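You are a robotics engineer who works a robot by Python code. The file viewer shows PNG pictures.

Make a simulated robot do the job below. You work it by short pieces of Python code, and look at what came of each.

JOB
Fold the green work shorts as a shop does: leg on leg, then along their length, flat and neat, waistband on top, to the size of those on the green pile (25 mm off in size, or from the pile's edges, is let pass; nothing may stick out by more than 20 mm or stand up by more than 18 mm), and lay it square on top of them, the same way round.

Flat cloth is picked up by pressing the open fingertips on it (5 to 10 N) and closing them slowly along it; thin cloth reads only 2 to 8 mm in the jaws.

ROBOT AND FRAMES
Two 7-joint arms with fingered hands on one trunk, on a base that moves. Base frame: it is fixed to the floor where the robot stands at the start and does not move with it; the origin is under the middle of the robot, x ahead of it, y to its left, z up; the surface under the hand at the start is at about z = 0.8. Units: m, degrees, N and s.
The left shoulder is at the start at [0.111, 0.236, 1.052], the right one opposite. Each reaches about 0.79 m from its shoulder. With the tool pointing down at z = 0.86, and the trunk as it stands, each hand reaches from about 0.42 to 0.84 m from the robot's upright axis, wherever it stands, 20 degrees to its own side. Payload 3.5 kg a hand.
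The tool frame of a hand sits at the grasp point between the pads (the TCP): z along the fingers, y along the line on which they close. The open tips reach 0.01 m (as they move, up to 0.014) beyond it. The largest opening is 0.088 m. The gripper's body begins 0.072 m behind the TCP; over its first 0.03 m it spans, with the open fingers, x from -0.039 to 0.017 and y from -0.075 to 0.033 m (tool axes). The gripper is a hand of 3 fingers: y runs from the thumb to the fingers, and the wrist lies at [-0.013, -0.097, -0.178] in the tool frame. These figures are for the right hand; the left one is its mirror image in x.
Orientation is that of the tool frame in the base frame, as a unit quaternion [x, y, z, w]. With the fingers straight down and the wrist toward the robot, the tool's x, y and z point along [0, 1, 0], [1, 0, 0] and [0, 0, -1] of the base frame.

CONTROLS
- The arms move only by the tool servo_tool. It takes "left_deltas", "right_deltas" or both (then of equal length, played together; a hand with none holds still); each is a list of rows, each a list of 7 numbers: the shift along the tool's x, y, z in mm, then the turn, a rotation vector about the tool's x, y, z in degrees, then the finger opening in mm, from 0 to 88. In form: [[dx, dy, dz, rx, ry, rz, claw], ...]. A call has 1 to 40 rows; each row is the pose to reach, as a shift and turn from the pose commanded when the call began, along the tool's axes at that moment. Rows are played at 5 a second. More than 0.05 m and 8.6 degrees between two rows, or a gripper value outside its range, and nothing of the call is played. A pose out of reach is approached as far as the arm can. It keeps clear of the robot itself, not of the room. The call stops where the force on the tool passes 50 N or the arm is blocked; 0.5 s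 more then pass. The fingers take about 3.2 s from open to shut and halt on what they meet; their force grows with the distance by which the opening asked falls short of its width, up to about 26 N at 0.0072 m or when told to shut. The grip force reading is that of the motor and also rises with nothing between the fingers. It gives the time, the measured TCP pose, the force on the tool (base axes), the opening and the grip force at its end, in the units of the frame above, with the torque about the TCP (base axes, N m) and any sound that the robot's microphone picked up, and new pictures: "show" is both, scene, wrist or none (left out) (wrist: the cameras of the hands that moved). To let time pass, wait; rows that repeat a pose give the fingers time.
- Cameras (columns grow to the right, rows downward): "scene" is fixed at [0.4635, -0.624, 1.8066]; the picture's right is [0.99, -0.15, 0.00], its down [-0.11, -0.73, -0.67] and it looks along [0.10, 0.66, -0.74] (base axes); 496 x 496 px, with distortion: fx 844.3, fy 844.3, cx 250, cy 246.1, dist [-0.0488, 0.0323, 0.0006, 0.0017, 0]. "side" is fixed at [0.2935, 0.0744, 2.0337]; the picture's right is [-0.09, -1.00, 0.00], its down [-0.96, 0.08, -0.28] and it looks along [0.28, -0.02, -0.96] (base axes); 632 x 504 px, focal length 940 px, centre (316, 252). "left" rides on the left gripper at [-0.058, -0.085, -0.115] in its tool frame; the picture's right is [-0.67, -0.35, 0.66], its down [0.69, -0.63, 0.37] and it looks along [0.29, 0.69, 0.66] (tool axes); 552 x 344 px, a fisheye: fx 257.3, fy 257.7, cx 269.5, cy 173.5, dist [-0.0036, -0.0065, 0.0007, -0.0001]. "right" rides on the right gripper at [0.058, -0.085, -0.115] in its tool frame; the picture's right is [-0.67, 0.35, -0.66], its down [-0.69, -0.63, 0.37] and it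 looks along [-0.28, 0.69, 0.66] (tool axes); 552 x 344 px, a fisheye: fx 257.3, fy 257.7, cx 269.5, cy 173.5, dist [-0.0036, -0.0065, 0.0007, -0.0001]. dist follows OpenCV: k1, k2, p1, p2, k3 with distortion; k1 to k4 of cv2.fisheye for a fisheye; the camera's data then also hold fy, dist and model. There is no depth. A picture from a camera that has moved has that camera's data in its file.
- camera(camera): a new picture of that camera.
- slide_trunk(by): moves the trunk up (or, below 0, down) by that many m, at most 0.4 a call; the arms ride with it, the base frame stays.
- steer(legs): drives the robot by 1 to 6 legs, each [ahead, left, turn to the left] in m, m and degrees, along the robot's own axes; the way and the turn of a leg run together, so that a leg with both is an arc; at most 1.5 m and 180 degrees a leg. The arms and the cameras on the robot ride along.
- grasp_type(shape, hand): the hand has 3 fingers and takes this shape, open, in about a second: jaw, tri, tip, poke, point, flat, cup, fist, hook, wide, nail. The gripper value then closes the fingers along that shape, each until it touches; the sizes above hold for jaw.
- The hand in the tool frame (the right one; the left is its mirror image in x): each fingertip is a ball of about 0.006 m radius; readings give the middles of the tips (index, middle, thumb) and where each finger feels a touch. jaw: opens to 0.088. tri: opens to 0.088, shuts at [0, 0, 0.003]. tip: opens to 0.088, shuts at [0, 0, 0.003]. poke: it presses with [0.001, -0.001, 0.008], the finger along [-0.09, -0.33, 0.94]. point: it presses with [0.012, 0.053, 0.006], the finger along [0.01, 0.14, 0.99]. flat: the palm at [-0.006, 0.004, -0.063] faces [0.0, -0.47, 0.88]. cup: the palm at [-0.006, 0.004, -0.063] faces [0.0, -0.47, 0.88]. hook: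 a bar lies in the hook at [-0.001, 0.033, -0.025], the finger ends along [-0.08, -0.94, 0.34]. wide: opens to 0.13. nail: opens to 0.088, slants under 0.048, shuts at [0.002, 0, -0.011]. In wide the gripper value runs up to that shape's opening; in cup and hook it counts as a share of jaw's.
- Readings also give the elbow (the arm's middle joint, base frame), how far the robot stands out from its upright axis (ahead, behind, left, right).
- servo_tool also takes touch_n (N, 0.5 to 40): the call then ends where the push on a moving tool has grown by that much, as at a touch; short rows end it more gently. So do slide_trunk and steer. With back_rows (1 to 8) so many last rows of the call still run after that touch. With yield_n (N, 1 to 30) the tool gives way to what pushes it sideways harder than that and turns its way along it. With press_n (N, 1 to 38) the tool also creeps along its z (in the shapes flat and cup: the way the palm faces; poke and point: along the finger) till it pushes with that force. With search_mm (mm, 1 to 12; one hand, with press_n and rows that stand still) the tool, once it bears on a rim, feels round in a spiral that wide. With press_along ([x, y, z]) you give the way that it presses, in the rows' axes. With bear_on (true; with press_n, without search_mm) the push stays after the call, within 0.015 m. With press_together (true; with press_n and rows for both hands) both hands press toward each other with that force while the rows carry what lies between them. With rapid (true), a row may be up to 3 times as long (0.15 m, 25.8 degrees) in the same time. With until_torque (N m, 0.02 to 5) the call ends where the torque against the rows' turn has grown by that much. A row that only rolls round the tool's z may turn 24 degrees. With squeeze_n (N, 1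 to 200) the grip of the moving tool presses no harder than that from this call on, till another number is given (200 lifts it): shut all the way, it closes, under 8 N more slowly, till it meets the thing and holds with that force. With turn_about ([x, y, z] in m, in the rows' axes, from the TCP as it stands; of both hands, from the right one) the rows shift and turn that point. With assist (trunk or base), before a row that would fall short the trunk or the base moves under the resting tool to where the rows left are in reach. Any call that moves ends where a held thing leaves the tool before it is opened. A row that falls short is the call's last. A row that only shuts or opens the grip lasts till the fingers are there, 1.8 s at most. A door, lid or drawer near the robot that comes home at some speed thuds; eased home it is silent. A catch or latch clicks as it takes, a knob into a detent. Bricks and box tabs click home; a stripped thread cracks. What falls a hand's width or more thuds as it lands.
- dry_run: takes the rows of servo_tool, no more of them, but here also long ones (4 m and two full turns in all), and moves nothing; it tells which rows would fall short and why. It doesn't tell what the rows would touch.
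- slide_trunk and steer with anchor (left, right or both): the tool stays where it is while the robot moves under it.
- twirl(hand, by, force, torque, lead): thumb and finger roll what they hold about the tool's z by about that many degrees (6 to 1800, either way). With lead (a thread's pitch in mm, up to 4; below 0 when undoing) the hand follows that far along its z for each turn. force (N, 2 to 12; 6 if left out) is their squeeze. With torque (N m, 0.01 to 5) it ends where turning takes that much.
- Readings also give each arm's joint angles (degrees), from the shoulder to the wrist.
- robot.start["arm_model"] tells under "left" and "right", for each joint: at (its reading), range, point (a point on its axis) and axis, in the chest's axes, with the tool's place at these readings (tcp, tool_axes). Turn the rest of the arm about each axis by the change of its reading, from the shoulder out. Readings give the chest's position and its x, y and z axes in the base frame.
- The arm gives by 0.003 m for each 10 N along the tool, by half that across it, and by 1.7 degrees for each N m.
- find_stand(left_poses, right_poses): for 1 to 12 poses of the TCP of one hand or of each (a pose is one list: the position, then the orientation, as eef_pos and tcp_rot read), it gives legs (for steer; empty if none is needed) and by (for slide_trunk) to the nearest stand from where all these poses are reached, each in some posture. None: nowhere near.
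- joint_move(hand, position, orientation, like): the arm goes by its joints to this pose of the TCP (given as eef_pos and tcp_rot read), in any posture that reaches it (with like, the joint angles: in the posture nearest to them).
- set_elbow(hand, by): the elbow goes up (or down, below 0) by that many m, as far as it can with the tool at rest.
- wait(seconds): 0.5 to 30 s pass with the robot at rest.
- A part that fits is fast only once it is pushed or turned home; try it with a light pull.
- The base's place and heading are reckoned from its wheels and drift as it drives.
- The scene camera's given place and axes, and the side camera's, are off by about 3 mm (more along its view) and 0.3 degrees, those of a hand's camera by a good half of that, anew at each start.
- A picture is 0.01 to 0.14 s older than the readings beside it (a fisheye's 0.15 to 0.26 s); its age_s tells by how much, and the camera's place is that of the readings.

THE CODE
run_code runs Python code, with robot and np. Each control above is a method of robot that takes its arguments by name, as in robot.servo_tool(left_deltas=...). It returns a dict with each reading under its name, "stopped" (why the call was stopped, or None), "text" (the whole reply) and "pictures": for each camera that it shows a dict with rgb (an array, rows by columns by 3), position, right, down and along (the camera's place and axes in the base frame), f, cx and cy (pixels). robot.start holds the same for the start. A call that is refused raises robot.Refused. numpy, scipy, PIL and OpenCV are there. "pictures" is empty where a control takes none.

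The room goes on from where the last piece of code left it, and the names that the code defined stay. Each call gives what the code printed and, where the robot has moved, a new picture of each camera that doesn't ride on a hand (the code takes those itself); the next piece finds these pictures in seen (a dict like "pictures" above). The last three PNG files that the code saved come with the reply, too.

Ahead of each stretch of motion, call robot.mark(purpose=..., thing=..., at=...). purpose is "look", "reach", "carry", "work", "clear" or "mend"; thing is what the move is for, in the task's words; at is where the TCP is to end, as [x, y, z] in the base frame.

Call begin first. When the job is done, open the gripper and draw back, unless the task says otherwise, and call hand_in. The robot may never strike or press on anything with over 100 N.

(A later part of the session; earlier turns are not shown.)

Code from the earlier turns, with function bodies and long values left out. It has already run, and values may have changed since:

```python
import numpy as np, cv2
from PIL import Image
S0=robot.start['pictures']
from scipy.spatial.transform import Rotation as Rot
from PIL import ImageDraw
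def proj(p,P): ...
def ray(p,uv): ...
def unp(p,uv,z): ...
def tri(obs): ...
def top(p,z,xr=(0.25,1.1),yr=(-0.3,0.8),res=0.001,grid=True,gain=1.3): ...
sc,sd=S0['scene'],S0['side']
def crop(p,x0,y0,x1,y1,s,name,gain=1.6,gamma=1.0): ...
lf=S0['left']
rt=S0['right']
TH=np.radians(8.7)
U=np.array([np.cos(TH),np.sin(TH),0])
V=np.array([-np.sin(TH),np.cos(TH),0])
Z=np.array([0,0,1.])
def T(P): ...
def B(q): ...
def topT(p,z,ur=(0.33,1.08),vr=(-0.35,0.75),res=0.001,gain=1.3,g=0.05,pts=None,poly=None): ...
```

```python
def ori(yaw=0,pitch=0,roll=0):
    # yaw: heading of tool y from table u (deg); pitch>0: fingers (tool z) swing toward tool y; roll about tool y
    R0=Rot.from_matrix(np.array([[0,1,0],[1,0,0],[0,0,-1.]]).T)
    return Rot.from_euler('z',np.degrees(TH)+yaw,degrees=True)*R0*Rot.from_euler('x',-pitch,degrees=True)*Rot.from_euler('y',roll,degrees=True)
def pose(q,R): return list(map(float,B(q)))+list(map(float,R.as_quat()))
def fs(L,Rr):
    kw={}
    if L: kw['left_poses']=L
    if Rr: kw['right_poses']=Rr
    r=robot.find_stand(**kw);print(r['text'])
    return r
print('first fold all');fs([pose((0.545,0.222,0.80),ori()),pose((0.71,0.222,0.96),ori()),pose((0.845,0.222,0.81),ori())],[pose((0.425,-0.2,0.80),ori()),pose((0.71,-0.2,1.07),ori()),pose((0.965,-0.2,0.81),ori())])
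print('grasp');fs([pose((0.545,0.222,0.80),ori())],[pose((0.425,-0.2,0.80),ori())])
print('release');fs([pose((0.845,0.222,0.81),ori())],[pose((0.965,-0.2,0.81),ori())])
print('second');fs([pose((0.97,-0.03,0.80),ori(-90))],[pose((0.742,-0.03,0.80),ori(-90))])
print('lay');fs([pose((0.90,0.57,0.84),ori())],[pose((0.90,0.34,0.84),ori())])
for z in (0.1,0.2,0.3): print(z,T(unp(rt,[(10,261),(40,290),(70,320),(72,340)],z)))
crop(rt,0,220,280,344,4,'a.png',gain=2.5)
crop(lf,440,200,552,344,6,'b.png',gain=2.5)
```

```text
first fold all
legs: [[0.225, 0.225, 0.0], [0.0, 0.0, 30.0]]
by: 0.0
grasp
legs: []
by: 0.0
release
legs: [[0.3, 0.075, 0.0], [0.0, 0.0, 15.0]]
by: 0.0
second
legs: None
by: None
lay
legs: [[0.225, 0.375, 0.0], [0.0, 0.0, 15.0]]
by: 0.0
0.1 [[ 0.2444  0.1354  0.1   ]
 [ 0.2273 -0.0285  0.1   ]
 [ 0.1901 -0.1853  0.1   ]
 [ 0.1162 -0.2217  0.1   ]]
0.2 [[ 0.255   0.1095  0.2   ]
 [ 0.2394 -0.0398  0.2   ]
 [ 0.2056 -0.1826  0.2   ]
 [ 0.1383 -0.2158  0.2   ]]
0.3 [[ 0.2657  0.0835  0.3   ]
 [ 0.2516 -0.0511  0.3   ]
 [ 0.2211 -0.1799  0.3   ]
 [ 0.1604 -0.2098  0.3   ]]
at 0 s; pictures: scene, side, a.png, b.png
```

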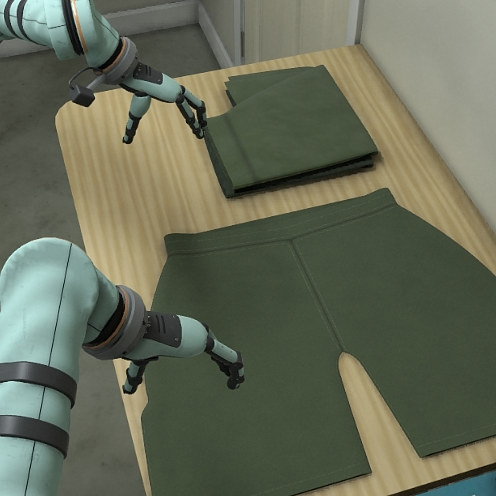

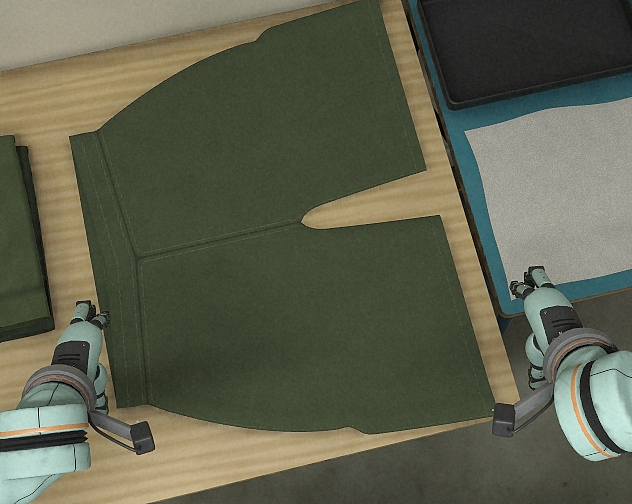

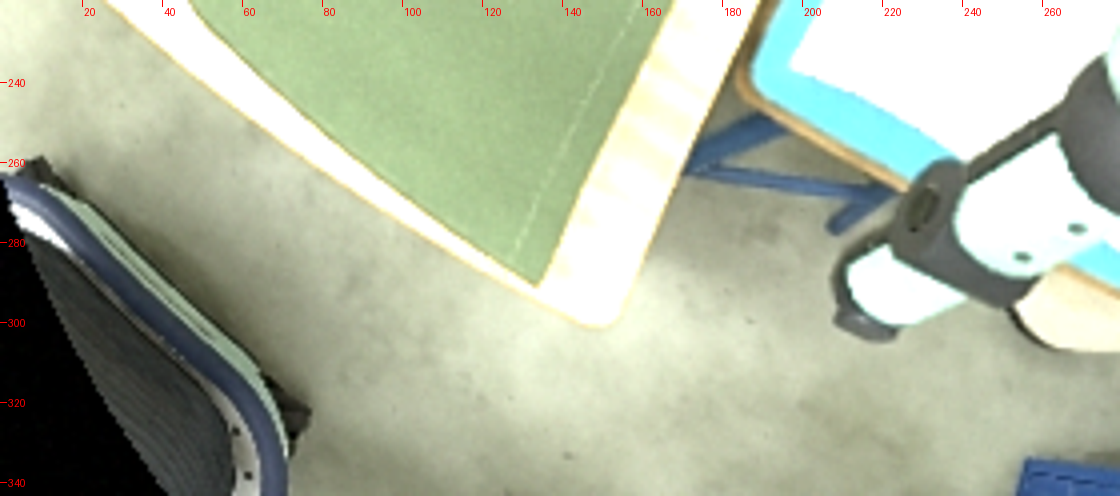

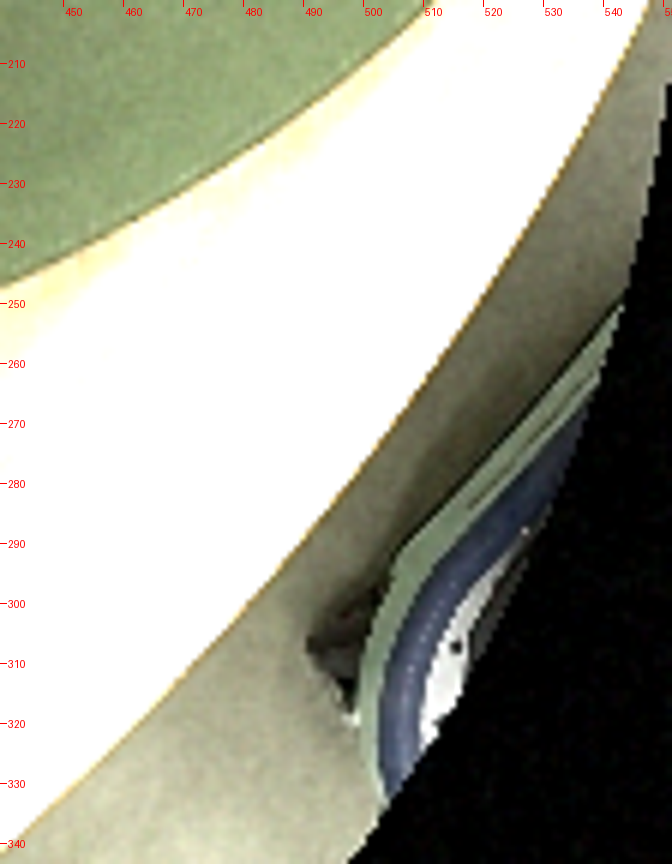

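```python
import time
def fs(L,Rr,tag=''):
    kw={}
    if L: kw['left_poses']=L
    if Rr: kw['right_poses']=Rr
    t=time.time();r=robot.find_stand(**kw)
    s=None
    if r['legs'] is not None:
        x=np.array(cur['robot x, y, heading'],float)
        for a,b,c in r['legs']:
            h=np.radians(x[2]);x+= [a*np.cos(h)-b*np.sin(h),a*np.sin(h)+b*np.cos(h),c]
        s=np.r_[T([x[0],x[1],0])[:2],x[2]-np.degrees(TH)]
    print(tag,'stand(u,v,yaw)',s,'by',r['by'],round(time.time()-t,1))
cur=robot.start
fs([pose((0.97,-0.03,0.80),ori(-90))],None,'L-90')
fs(None,[pose((0.742,-0.03,0.80),ori(-90))],'R-90')
for yl,yr in [(-90,-60),(-60,-60),(-45,-45),(-60,-90),(-90,90),(-90,0)]:
    fs([pose((0.97,-0.03,0.80),ori(yl))],[pose((0.742,-0.03,0.80),ori(yr))],str((yl,yr)))
for ro in (15,30):
    print(ori(-90,0,ro).apply([0,0,1]))
    fs([pose((0.97,-0.03,0.80),ori(-90,0,ro))],[pose((0.742,-0.03,0.80),ori(-90,0,ro))],'roll%d'%ro)
```

```text
L-90 stand(u,v,yaw) [  0.2351   0.0397 -68.7   ] by 0.0 0.2
R-90 stand(u,v,yaw) [ 0.1723  0.1252 -8.7   ] by -0.1 0.2
(-90, -60) stand(u,v,yaw) [  0.2578   0.188  -38.7   ] by 0.0 0.2
(-60, -60) stand(u,v,yaw) [  0.2465   0.1138 -23.7   ] by 0.0 0.2
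(-45, -45) stand(u,v,yaw) [  0.2578   0.188  -38.7   ] by 0.0 0.2
(-60, -90) stand(u,v,yaw) [  0.2465   0.1138 -23.7   ] by 0.0 0.2
(-90, 90) stand(u,v,yaw) None by None 0.2
(-90, 0) stand(u,v,yaw) [  0.2465   0.1138 -38.7   ] by 0.0 0.2
[ 0.2558  0.0391 -0.9659]
roll15 stand(u,v,yaw) [  0.2465   0.1138 -23.7   ] by 0.0 0.2
[ 0.4942  0.0756 -0.866 ]
roll30 stand(u,v,yaw) [  0.2578   0.188  -38.7   ] by 0.0 0.2
at 0 s; pictures: scene, side
```

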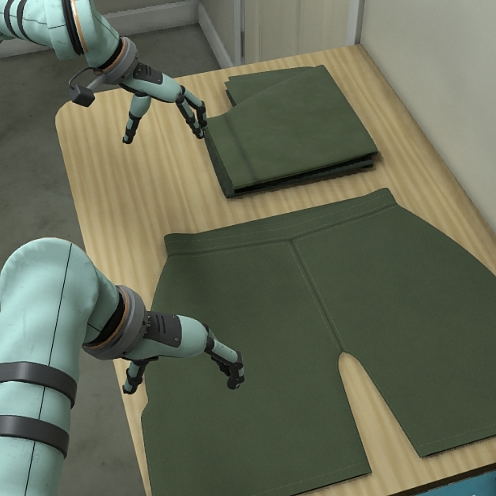

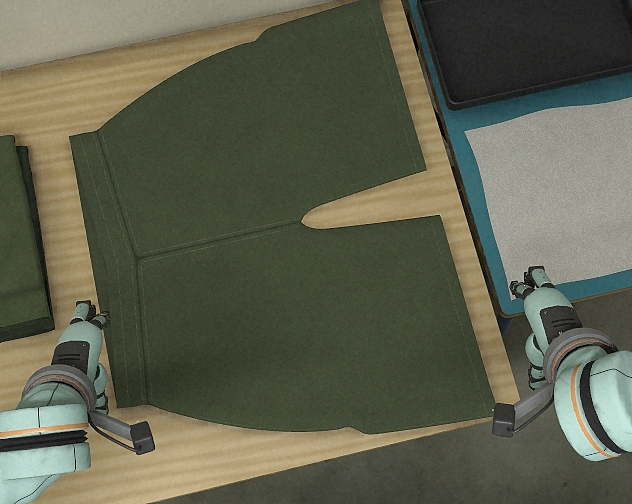

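```python
from scipy.optimize import least_squares
AM=robot.start['arm_model']
def fk(h,q,full=False):
    m=AM[h];R=np.eye(3);t=np.zeros(3);pts=[]
    for i in range(7):
        a=np.array(m['axis'][i]);a=a/np.linalg.norm(a);p=np.array(m['point'][i])
        pts.append(R@p+t)
        Ri=Rot.from_rotvec(a*np.radians(q[i]-m['at'][i])).as_matrix()
        t=t+R@(p-Ri@p);R=R@Ri
    P=R@np.array(m['tcp'])+t;Rt=R@np.array(m['tool_axes']).T
    return (P,Rt,np.array(pts)) if full else (P,Rt)
CP=np.array(robot.start['chest position']);CA=np.array(robot.start['chest axes']).T
def to_now(stand,P,R):
    # stand=(u,v,yaw in table frame); map world pose to the equivalent pose for the present stand
    x=np.array(cur['robot x, y, heading'],float)
    Rs=Rot.from_euler('z',stand[2]+np.degrees(TH),degrees=True);ps=B([stand[0],stand[1],0])
    Rn=Rot.from_euler('z',x[2],degrees=True);pn=np.array([x[0],x[1],0])
    M=Rn*Rs.inv()
    return M.apply(P-ps)+pn, M*R
def hp(h,r=None):
    r=r or cur
    return np.array(r[h+'_eef_pos']),Rot.from_quat(r[h+'_tcp_rot'])
def row(P0,R0,P,R,g):
    return list(map(float,R0.inv().apply(P-P0)*1000))+list(map(float,(R0.inv()*R).as_rotvec(degrees=True)))+[float(g)]
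def dry(stand,L,Rr):
    kw={}
    for h,w in (('left',L),('right',Rr)):
        if w:
            P0,R0=hp(h);kw[h+'_deltas']=[row(P0,R0,*to_now(stand,B(q),R),60) for q,R in w]
    r=robot.dry_run(**kw);return r
for su in (0.12,0.16,0.2):
    r=dry((su,0,0),[((0.845,0.222,0.9),ori()),((0.845,0.222,0.81),ori())],[((0.965,-0.2,0.9),ori()),((0.965,-0.2,0.81),ori())]);print(su,r['text'])
print(r.keys())
for su in (0.0,0.05,0.1,0.15,0.2):
    r=dry((su,0,0),[((0.545,0.222,0.9),ori()),((0.545,0.222,0.80),ori())],[((0.425,-0.2,0.9),ori()),((0.425,-0.2,0.80),ori())]);print(su,r['text'])
```

```text
0.12 right hand would fall short: row 1, 2 (row 1: joint 7 at its end (1 is at the shoulder); short by 0.069 m and 0.0 degrees; the last pose is in reach with the trunk moved by -0.1 m; with assist the robot looks for a place from which the rows are in reach)
left fingertips at the last pose, as now bent (base frame): [[0.775, 0.216, 0.81], [0.776, 0.23, 0.809], [0.676, 0.221, 0.811]]
right fingertips at the last pose, as now bent (base frame): [[0.895, -0.195, 0.81], [0.896, -0.209, 0.809], [0.796, -0.2, 0.811]]
0.16 right hand would fall short: row 1, 2 (row 1: joint 7 at its end (1 is at the shoulder); short by 0.022 m and 0.0 degrees; the last pose is in reach with the trunk moved by -0.1 m; with assist the robot looks for a place from which the rows are in reach)
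left fingertips at the last pose, as now bent (base frame): [[0.735, 0.216, 0.81], [0.736, 0.23, 0.809], [0.636, 0.221, 0.811]]
right fingertips at the last pose, as now bent (base frame): [[0.855, -0.195, 0.81], [0.856, -0.209, 0.809], [0.756, -0.2, 0.811]]
0.2 every row is in reach
left fingertips at the last pose, as now bent (base frame): [[0.695, 0.216, 0.81], [0.696, 0.23, 0.809], [0.596, 0.221, 0.811]]
right fingertips at the last pose, as now bent (base frame): [[0.815, -0.195, 0.81], [0.816, -0.209, 0.809], [0.716, -0.2, 0.811]]
dict_keys(['stopped', 'text', 'every row is in reach', 'left fingertips at the last pose, as now bent (base frame)', 'right fingertips at the last pose, as now bent (base frame)', 'pictures'])
0.0 right hand would fall short: row 1, 2 (row 1: joint 4, 5 at its end (1 is at the shoulder); short by 0.032 m and 0.0 degrees; another posture of the arm reaches the last pose; with assist the robot looks for a place from which the rows are in reach)
left fingertips at the last pose, as now bent (base frame): [[0.595, 0.216, 0.8], [0.596, 0.23, 0.799], [0.496, 0.221, 0.801]]
right fingertips at the last pose, as now bent (base frame): [[0.475, -0.196, 0.799], [0.476, -0.21, 0.798], [0.376, -0.201, 0.8]]
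0.05 right hand would fall short: row 1, 2 (row 1: joint 4 at its end (1 is at the shoulder); short by 0.099 m and 0.0 degrees; the last pose is in reach with the trunk moved by 0.05 m; with assist the robot looks for a place from which the rows are in reach)
left fingertips at the last pose, as now bent (base frame): [[0.545, 0.216, 0.8], [0.546, 0.23, 0.799], [0.446, 0.221, 0.801]]
right fingertips at the last pose, as now bent (base frame): [[0.425, -0.196, 0.799], [0.426, -0.21, 0.798], [0.326, -0.201, 0.8]]
0.1 right hand would fall short: row 1, 2 (row 1: joint 4 at its end (1 is at the shoulder); short by 0.134 m and 0.0 degrees; the last pose is in reach with the trunk moved by 0.1 m; with assist the robot looks for a place from which the rows are in reach)
left fingertips at the last pose, as now bent (base frame): [[0.495, 0.216, 0.8], [0.496, 0.23, 0.799], [0.396, 0.221, 0.8]]
right fingertips at the last pose, as now bent (base frame): [[0.375, -0.196, 0.799], [0.376, -0.21, 0.798], [0.276, -0.201, 0.8]]
0.15 left hand would fall short: row 1, 2 (row 1: joint 4 at its end (1 is at the shoulder); short by 0.06 m and 0.0 degrees; another posture of the arm reaches the last pose; with assist the robot looks for a place from which the rows are in reach)
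right hand would fall short: row 1, 2 (row 1: joint 4 at its end (1 is at the shoulder); short by 0.174 m and 0.0 degrees; the last pose is in reach with the trunk moved by 0.15 m; with assist the robot looks for a place from which the rows are in reach)
left fingertips at the last pose, as now bent (base frame): [[0.445, 0.216, 0.799], [0.446, 0.23, 0.798], [0.346, 0.221, 0.8]]
right fingertips at the last pose, as now bent (base frame): [[0.325, -0.196, 0.799], [0.326, -0.21, 0.798], [0.226, -0.201, 0.8]]
0.2 left hand would fall short: row 1, 2 (row 1: joint 4 at its end (1 is at the shoulder); short by 0.106 m and 0.0 degrees; the last pose is in reach with the trunk moved by 0.1 m; with assist the robot looks for a place from which the rows are in reach)
right hand would fall short: row 1, 2 (row 1: joint 4 at its end (1 is at the shoulder); short by 0.212 m and 0.0 degrees; the last pose is in reach with the trunk moved by 0.15 m; with assist the robot looks for a place from which the rows are in reach)
left fingertips at the last pose, as now bent (base frame): [[0.395, 0.216, 0.799], [0.396, 0.23, 0.798], [0.296, 0.221, 0.8]]
right fingertips at the last pose, as now bent (base frame): [[0.275, -0.196, 0.799], [0.276, -0.21, 0.798], [0.176, -0.201, 0.8]]
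at 0 s; pictures: scene, side
```

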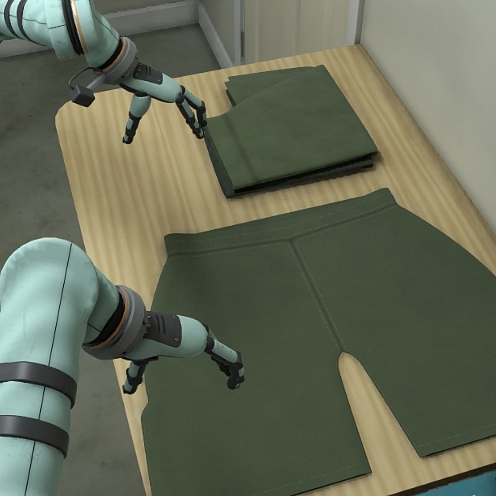

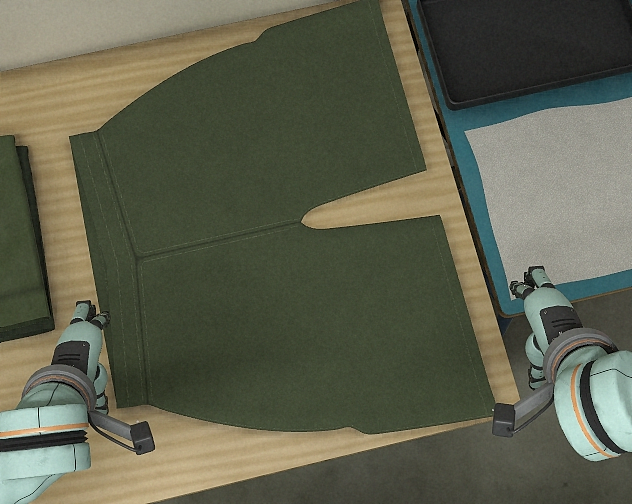

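```python
for u in (0.85,0.9,0.95,1.0,1.05,1.1,1.15,1.2,1.3):
    fs(None,[pose((u,-0.2,0.9),ori())],'R u=%.2f'%u)
for u in (0.9,1.0,1.05,1.1,1.15,1.2):
    fs([pose((u,0.3,0.9),ori())],None,'L u=%.2f'%u)
for u in (0.9,1.0,1.05,1.1,1.15,1.2):
    fs([pose((u,0.65,0.9),ori())],None,'L v.65 u=%.2f'%u)
for d in (0,0.05,0.1,0.15,0.2,0.25):
    fs([pose((0.97-d,-0.03,0.80),ori(-90))],[pose((0.742-d,-0.03,0.80),ori(-90))],'drag %.2f'%d)
```

```text
R u=0.85 stand(u,v,yaw) [ 0.2351  0.0397 -8.7   ] by 0.0 0.2
R u=0.90 stand(u,v,yaw) [0.2351 0.0397 6.3   ] by 0.0 0.2
R u=0.95 stand(u,v,yaw) [0.3092 0.0283 6.3   ] by 0.0 0.2
R u=1.00 stand(u,v,yaw) [0.3092 0.0283 6.3   ] by 0.0 0.2
R u=1.05 stand(u,v,yaw) [0.3092 0.0283 6.3   ] by 0.0 0.2
R u=1.10 stand(u,v,yaw) [0.3206 0.1025 6.3   ] by 0.0 0.1
R u=1.15 stand(u,v,yaw) [ 0.304 -0.502 81.3  ] by -0.1 0.1
R u=1.20 stand(u,v,yaw) None by None 0.1
R u=1.30 stand(u,v,yaw) None by None 0.1
L u=0.90 stand(u,v,yaw) [ 0.2351  0.0397 -8.7   ] by 0.0 0.2
L u=1.00 stand(u,v,yaw) [  0.2465   0.1138 -23.7   ] by 0.0 0.2
L u=1.05 stand(u,v,yaw) [  0.2578   0.188  -38.7   ] by 0.0 0.2
L u=1.10 stand(u,v,yaw) [  0.2691   0.2621 -38.7   ] by 0.0 0.2
L u=1.15 stand(u,v,yaw) [  0.2691   0.2621 -38.7   ] by 0.0 0.2
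L u=1.20 stand(u,v,yaw) [  0.7306   0.7985 -68.7   ] by 0.0 0.1
L v.65 u=0.90 stand(u,v,yaw) [ 0.2691  0.2621 -8.7   ] by 0.0 0.2
L v.65 u=1.00 stand(u,v,yaw) [  0.2805   0.3362 -23.7   ] by 0.0 0.2
L v.65 u=1.05 stand(u,v,yaw) [  0.2918   0.4104 -23.7   ] by 0.0 0.2
L v.65 u=1.10 stand(u,v,yaw) [  0.5823   0.8212 -23.7   ] by 0.0 0.2
L v.65 u=1.15 stand(u,v,yaw) [  0.5823   0.8212 -23.7   ] by 0.0 0.1
L v.65 u=1.20 stand(u,v,yaw) [  0.5823   0.8212 -23.7   ] by 0.0 0.1
drag 0.00 stand(u,v,yaw) None by None 0.1
drag 0.05 stand(u,v,yaw) [  0.2465   0.1138 -23.7   ] by 0.0 0.2
drag 0.10 stand(u,v,yaw) [  0.2578   0.188  -38.7   ] by 0.0 0.2
drag 0.15 stand(u,v,yaw) [  0.2351   0.0397 -23.7   ] by 0.0 0.2
drag 0.20 stand(u,v,yaw) [ 0.1496 -0.0231 -8.7   ] by -0.1 0.2
drag 0.25 stand(u,v,yaw) [ 0.1496 -0.0231 -8.7   ] by 0.0 0.2
at 0 s; pictures: scene, side
```

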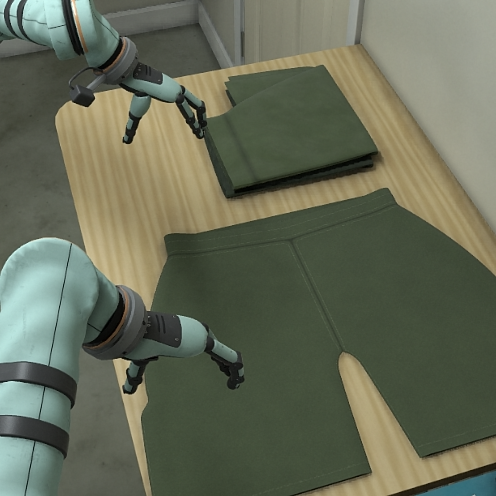

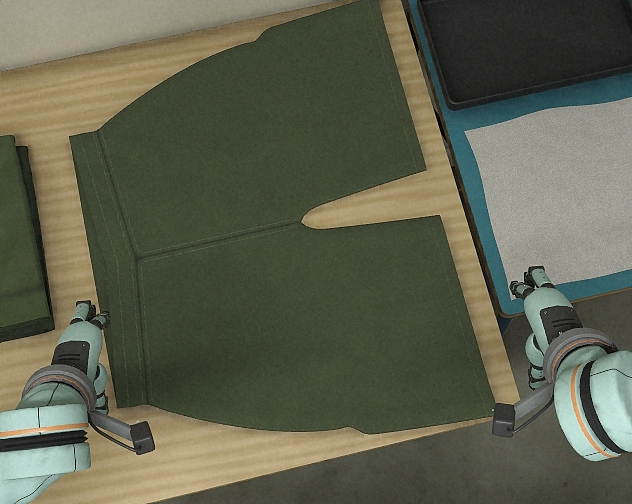

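```python
def short(r):
    return ' | '.join(l[:170] for l in r['text'].split('\n') if 'fingertips' not in l)
for st in [(0.27,0.05,-20),(0.27,0.1,-20),(0.27,0.1,-30),(0.27,0.15,-30),(0.27,0.15,-40),(0.27,0.2,-40),(0.27,0.05,-10),(0.27,0.25,-50)]:
    r=dry(st,[((0.97,-0.03,0.92),ori(-90,0,5)),((0.97,-0.03,0.80),ori(-90,0,5))],[((0.742,-0.03,0.92),ori(-90)),((0.742,-0.03,0.80),ori(-90))]);print(st,short(r))
print()
for st in [(0.0,0,-8.7),(-0.04,0,0),(-0.06,0,0),(-0.04,0.05,0),(0.0,0.08,0)]:
    r=dry(st,[((0.545,0.222,0.9),ori()),((0.545,0.222,0.80),ori())],[((0.425,-0.2,0.9),ori()),((0.425,-0.2,0.80),ori())]);print(st,short(r))
```

```text
(0.27, 0.05, -20) every row is in reach
(0.27, 0.1, -20) every row is in reach
(0.27, 0.1, -30) right hand would fall short: row 1, 2 (row 1: the arm would meet the robot's body; short by 0.021 m and 4.0 degrees; another posture of the arm reaches the last pose; wit
(0.27, 0.15, -30) every row is in reach
(0.27, 0.15, -40) right hand would fall short: row 1, 2 (row 1: the arm would meet the robot's body; short by 0.054 m and 7.0 degrees; no clear posture reaches the last pose from here; it 
(0.27, 0.2, -40) right hand would fall short: row 1 (row 1: the arm would meet the robot's body; short by 0.021 m and 3.0 degrees; another posture of the arm reaches the last pose; with a
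(0.27, 0.05, -10) every row is in reach
(0.27, 0.25, -50) right hand would fall short: row 1, 2 (row 1: the arm would meet the robot's body; short by 0.056 m and 6.0 degrees; no clear posture reaches the last pose from here; it 

(0.0, 0, -8.7) every row is in reach
(-0.04, 0, 0) every row is in reach
(-0.06, 0, 0) every row is in reach
(-0.04, 0.05, 0) every row is in reach
(0.0, 0.08, 0) every row is in reach
at 0 s; pictures: scene, side
```

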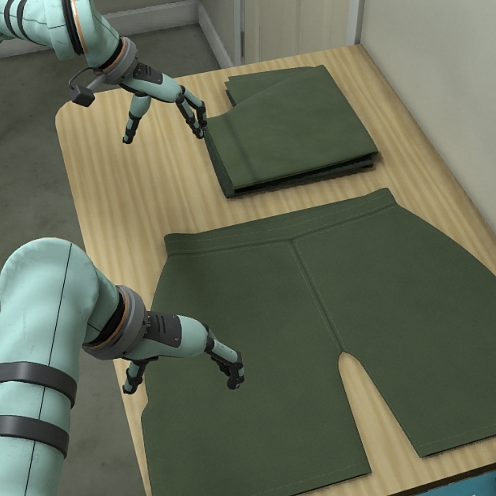

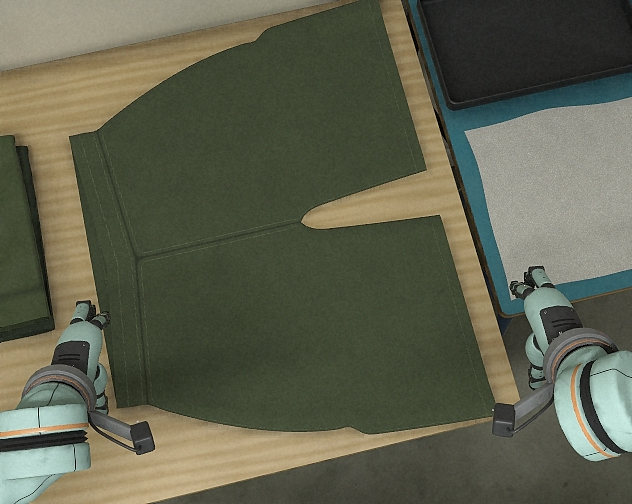

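```python
from scipy.spatial.transform import Slerp
OFF={'left':np.zeros(3),'right':np.zeros(3)}
def rep(r,tips=False):
    for h in ('left','right'):
        P,R=hp(h,r)
        print(h,'tcp',T(P),'F',np.round(T(np.array(r[h+'_wrist_force'])),1),'open',r[h+'_opening'],'grip',r[h+'_grip_force'],'q',r[h+'_joint angles'],'elb',T(np.array(r[h+'_elbow'])))
        if tips: print('   tips',r[h+'_fingertips'],[ (k,r[k]) for k in r if k.startswith(h) and ('touch' in k or 'feel' in k)])
    print('stopped',r['stopped'],'clock',r['clock'],'base',r['robot x, y, heading'])
def ease(n):
    t=np.arange(1,n+1)/n
    return 0.5*t+0.5*(3*t**2-2*t**3)
def line(h,q,R,g,n,g0=None):
    P0,R0=hp(h);q0=T(P0);g0=cur[h+'_opening']*1000 if g0 is None else g0
    sl=Slerp([0,1],Rot.concatenate([R0,R]))
    return [(q0+(np.array(q)-q0)*s,sl(min(s,1)),min(88,max(0,g0+(g-g0)*s))) for s in ease(n)]
def mk(L,Rr):
    kw={}
    for h,w in (('left',L),('right',Rr)):
        if w:
            P0,R0=hp(h);kw[h+'_deltas']=[row(P0,R0,B(q),R,g) for q,R,g in w]
    return kw
def go(L=None,Rr=None,tips=False,**k):
    global cur
    r=robot.servo_tool(**mk(L,Rr),**k);cur=r;rep(r,tips);return r
def chk(L=None,Rr=None):
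    r=robot.dry_run(**mk(L,Rr));print(short(r));return 'every row is in reach' in r['text']
def sv(p,name,s=2,gain=1.3):
    im=np.clip(p['rgb'].astype(float)*gain,0,255).astype(np.uint8)
    Image.fromarray(im).resize((im.shape[1]*s,im.shape[0]*s),Image.BICUBIC).save(name)
L=line('left',(0.549,0.223,0.84),ori(),48,8);Rr=line('right',(0.428,-0.207,0.84),ori(),48,8)
if chk(L,Rr):
    robot.mark(purpose='reach',thing='green work shorts, near leg at waistband and hem',at=list(B([0.549,0.223,0.803])))
    r=go(L,Rr,tips=True,show='wrist')
    sv(r['pictures']['left'],'a.png');sv(r['pictures']['right'],'b.png')
    print(r['text'])
```

```text
every row is in reach
left tcp [0.548  0.2226 0.8422] F [-0.5  1.9  0.6] open 0.0473 grip 0.0 q [51.0, 86.0, -37.4, 128.2, 77.0, -85.7, 94.8] elb [0.2948 0.4789 1.037 ]
   tips [[-0.0056, 0.0311, 0.0031], [0.008, 0.0293, 0.0025], [-0.0003, -0.0299, 0.0031]] []
right tcp [ 0.4279 -0.2076  0.8415] F [-0.2  0.6  0.8] open 0.0479 grip 0.0 q [92.7, 71.5, -80.7, 140.1, -159.4, 89.6, -116.6] elb [ 0.2535 -0.492   1.081 ]
   tips [[0.0052, 0.0302, 0.0047], [-0.0089, 0.03, 0.002], [-0.0002, -0.0307, 0.0032]] []
stopped None clock 2.8 base [0.0014, -0.0002, 0.0]
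clock: 2.8
left_eef_pos: [0.508, 0.3029, 0.8422]
left_tcp_rot: [0.653, 0.758, -0.001, 0.001]
left_wrist_force: [-0.8, 1.8, 0.6]
left_wrist_torque: [-0.16, 0.03, -0.14]
left_opening: 0.0473
left_grip_force: 0.0
left_shape: jaw
left_fingertips: [[-0.0056, 0.0311, 0.0031], [0.008, 0.0293, 0.0025], [-0.0003, -0.0299, 0.0031]]
left_joint angles: [51.0, 86.0, -37.4, 128.2, 77.0, -85.7, 94.8]
left_elbow: [0.219, 0.518, 1.037]
right_eef_pos: [0.4544, -0.1405, 0.8415]
right_tcp_rot: [0.651, 0.759, 0.001, 0.001]
right_wrist_force: [-0.3, 0.6, 0.8]
right_wrist_torque: [-0.13, 0.08, -0.03]
right_opening: 0.0479
right_grip_force: 0.0
right_shape: jaw
right_fingertips: [[0.0052, 0.0302, 0.0047], [-0.0089, 0.03, 0.002], [-0.0002, -0.0307, 0.0032]]
right_joint angles: [92.7, 71.5, -80.7, 140.1, -159.4, 89.6, -116.6]
right_elbow: [0.325, -0.448, 1.081]
left joints allow a turn about the tool's z of: [140.0, -50.0]
right joints allow a turn about the tool's z of: [330.0, -50.0]
trunk travel left (down, up): [-0.136, 0.319]
robot x, y, heading: [0.0014, -0.0002, 0.0]
stands out: [0.56, 0.24, 0.58, 0.52]
chest position: [0.0535, 0.0005, 1.0511]
chest axes: [[0.9636, -0.0001, -0.2672], [0.0, 1.0, -0.0005], [0.2672, 0.0004, 0.9636]]
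at 3 s; pictures: scene, side, a.png, b.png
```

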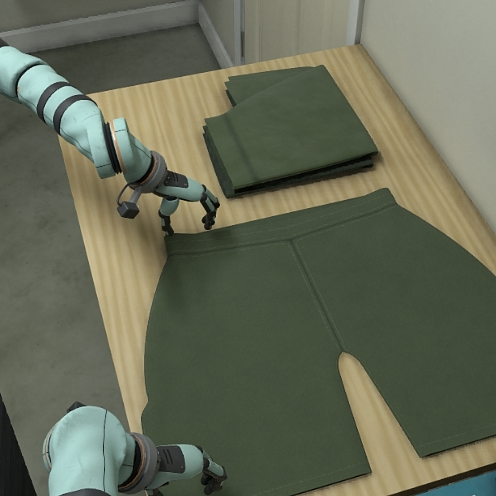

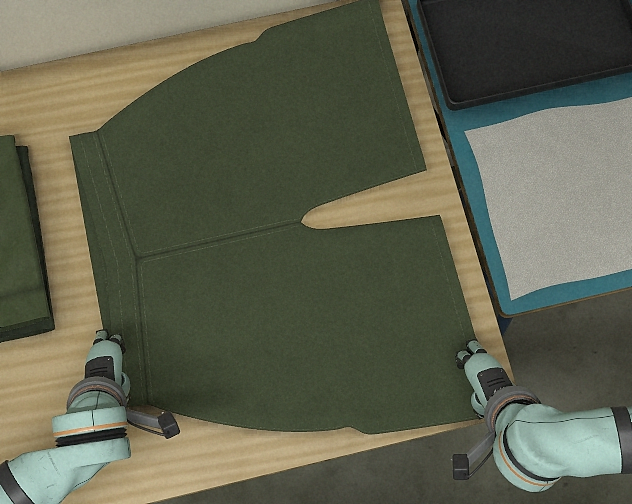

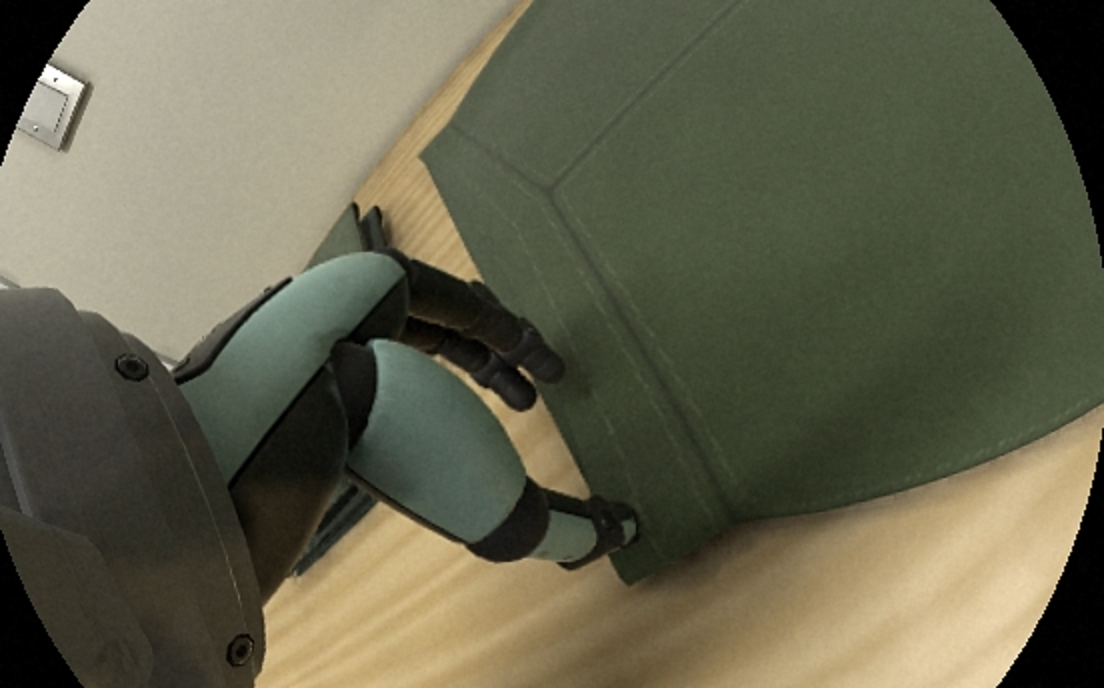

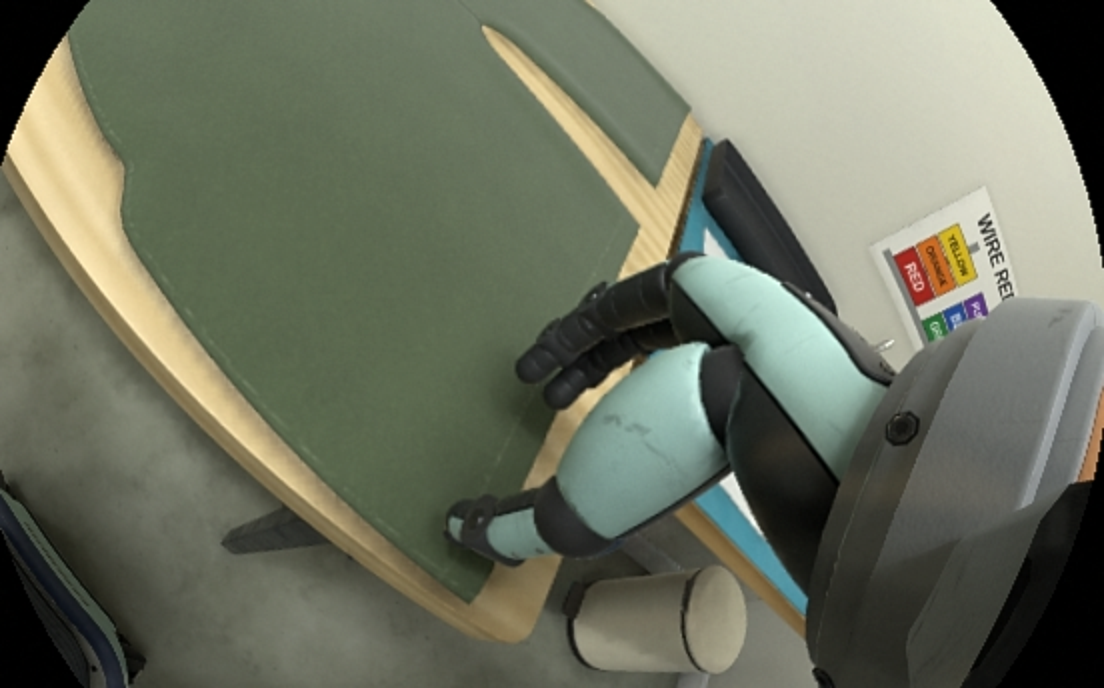

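```python
W1=r['pictures']
print('leg foot',T(unp(W1['right'],[(112,271),(117,277)],0.0)))
for n,o in [('hem corner',[(W1['right'],(235,301.5)),(rt,(135,291.5))]),('hem in',[(W1['right'],(319.5,114)),(sd,(440,215)),(sc,(371,472))]),('wb corner',[(W1['left'],(315,293)),(sd,(117,407.5)),(sc,(164.5,236.5))]),
  ('crotch',[(W1['right'],(241.5,13)),(sd,(301,221)),(sc,(343,351))]),('seam',[(W1['left'],(275,96)),(sd,(138,258)),(sc,(292,239))])]:
    x,e=tri(o);print(n,T(x),e)
def tipsW(h,r=None):
    r=r or cur;P,R=hp(h,r);return P+R.apply(np.array(r[h+'_fingertips']))
def over(p,pts,name,s=2,gain=1.5,box=None):
    im=np.clip(p['rgb'].astype(float)*gain,0,255).astype(np.uint8)
    x0,y0,x1,y1=box or (0,0,im.shape[1],im.shape[0])
    I=Image.fromarray(im[y0:y1,x0:x1]).resize(((x1-x0)*s,(y1-y0)*s),Image.BICUBIC);D=ImageDraw.Draw(I)
    for u,v in (proj(p,np.array(pts)) if len(pts) else []):
        u=(u-x0+.5)*s;v=(v-y0+.5)*s;D.ellipse([u-4,v-4,u+4,v+4],outline=(255,0,0))
    I.save(name)
for h,n in (('left','a.png'),('right','b.png')):
    t=tipsW(h);t2=t.copy();t2[:,2]=0.797
    print(T(t));over(W1[h],np.r_[t,t2],n,4,2.0,(150,120,420,344))
```

```text
leg foot [[ 0.4485 -0.2229  0.    ]
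 [ 0.443  -0.2494  0.    ]]
hem corner [ 0.3914 -0.2393  0.8031] [0.0006, 0.0006]
hem in [ 0.6687 -0.2388  0.7993] [0.0019, 0.0025, 0.0007]
wb corner [0.5113 0.2447 0.8038] [0.0014, 0.0001, 0.0014]
crotch [ 0.7054 -0.0498  0.7994] [0.0026, 0.0027, 0.0009]
seam [0.7062 0.1805 0.8019] [0.0017, 0.0017, 0.0019]
[[0.5791 0.2169 0.8391]
 [0.5773 0.2305 0.8397]
 [0.5181 0.2224 0.8391]]
[[ 0.4581 -0.2024  0.8369]
 [ 0.4579 -0.2165  0.8396]
 [ 0.3972 -0.2078  0.8382]]
at 3 s; pictures: a.png, b.png
```

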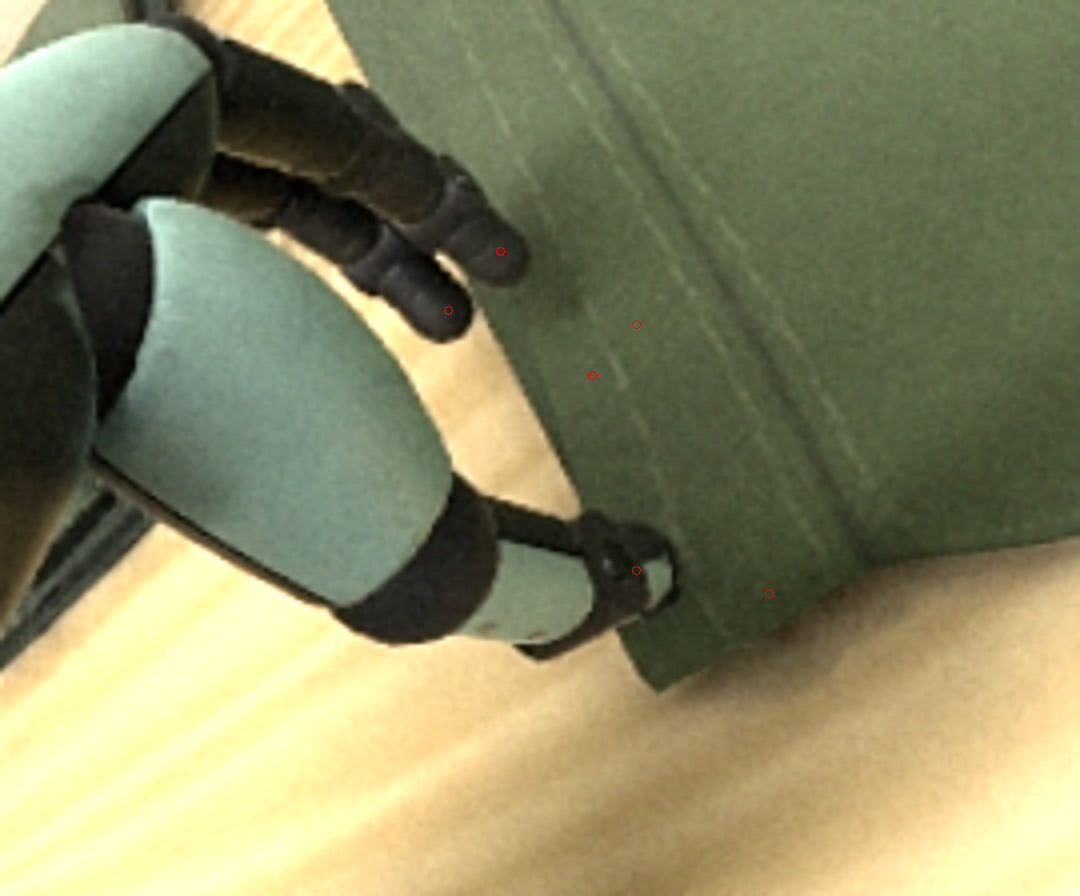

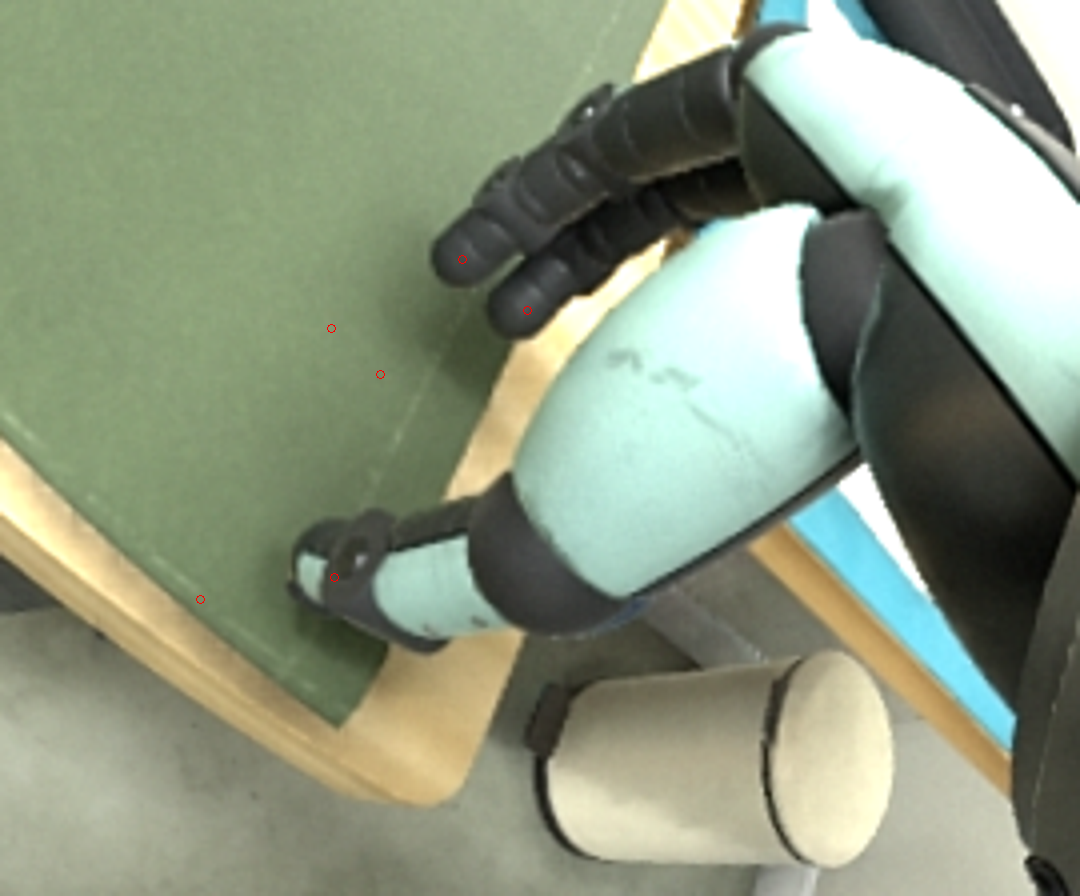

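```python
r=go(line('left',(0.549,0.222,0.811),ori(),48,3,48),line('right',(0.432,-0.208,0.811),ori(),48,3,48))
still=lambda g,n:[[0,0,0,0,0,0,g]]*n
r=robot.servo_tool(left_deltas=still(48,7),right_deltas=still(48,7),press_n=7,show='wrist');cur=r;rep(r,True);print(r['text'])
sv(r['pictures']['left'],'a.png');sv(r['pictures']['right'],'b.png')
```

```text
left tcp [0.5489 0.2223 0.8119] F [-0.4  1.9  5.3] open 0.0476 grip 0.0 q [47.9, 82.8, -39.3, 126.8, 70.6, -84.1, 95.5] elb [0.2955 0.4767 1.018 ]
right tcp [ 0.4307 -0.2081  0.8115] F [ 0.4 -0.6  1.7] open 0.0479 grip 0.1 q [89.6, 69.3, -84.3, 138.1, -164.9, 87.3, -114.2] elb [ 0.259  -0.4888  1.065 ]
stopped None clock 3.9 base [0.0014, -0.0002, 0.0]
left tcp [0.5488 0.2218 0.8116] F [-0.2  1.9  6.9] open 0.0479 grip 0.0 q [48.0, 82.6, -39.4, 126.8, 70.4, -84.2, 95.6] elb [0.2965 0.4766 1.017 ]
   tips [[-0.0056, 0.0311, 0.0031], [0.01, 0.0298, 0.0026], [0.0006, -0.0307, 0.0035]] []
right tcp [ 0.4315 -0.2077  0.8108] F [-0.3 -0.1  5.9] open 0.0479 grip 0.2 q [90.0, 69.2, -85.0, 137.9, -165.0, 86.8, -113.7] elb [ 0.259  -0.4888  1.066 ]
   tips [[0.0046, 0.0301, 0.0038], [-0.0098, 0.0304, 0.0025], [-0.0002, -0.0307, 0.0032]] []
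stopped None clock 5.6 base [0.0014, -0.0002, 0.0]
clock: 5.6
left_eef_pos: [0.5089, 0.3023, 0.8116]
left_tcp_rot: [0.649, 0.76, 0.001, 0.002]
left_wrist_force: [-0.5, 1.8, 6.9]
left_mean force: [-0.84, 2.17, 6.66]
left_wrist_torque: [-0.12, -0.05, -0.14]
left_opening: 0.0479
left_grip_force: 0.0
left_shape: jaw
left_fingertips: [[-0.0056, 0.0311, 0.0031], [0.01, 0.0298, 0.0026], [0.0006, -0.0307, 0.0035]]
left_joint angles: [48.0, 82.6, -39.4, 126.8, 70.4, -84.2, 95.6]
left_elbow: [0.221, 0.516, 1.017]
right_eef_pos: [0.4579, -0.14, 0.8108]
right_tcp_rot: [0.65, 0.76, 0.003, 0.002]
right_wrist_force: [-0.3, -0.1, 5.9]
right_mean force: [0.33, -0.63, 5.41]
right_wrist_torque: [0.11, 0.08, 0.06]
right_opening: 0.0479
right_grip_force: 0.2
right_shape: jaw
right_fingertips: [[0.0046, 0.0301, 0.0038], [-0.0098, 0.0304, 0.0025], [-0.0002, -0.0307, 0.0032]]
right_joint angles: [90.0, 69.2, -85.0, 137.9, -165.0, 86.8, -113.7]
right_elbow: [0.33, -0.444, 1.066]
left joints allow a turn about the tool's z of: [150.0, -50.0]
right joints allow a turn about the tool's z of: [330.0, -50.0]
trunk travel left (down, up): [-0.136, 0.319]
robot x, y, heading: [0.0014, -0.0002, 0.0]
stands out: [0.56, 0.24, 0.58, 0.51]
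chest position: [0.0521, 0.0005, 1.052]
chest axes: [[0.9642, -0.0001, -0.2651], [0.0, 1.0, -0.0005], [0.2651, 0.0005, 0.9642]]
at 6 s; pictures: scene, side, a.png, b.png
```

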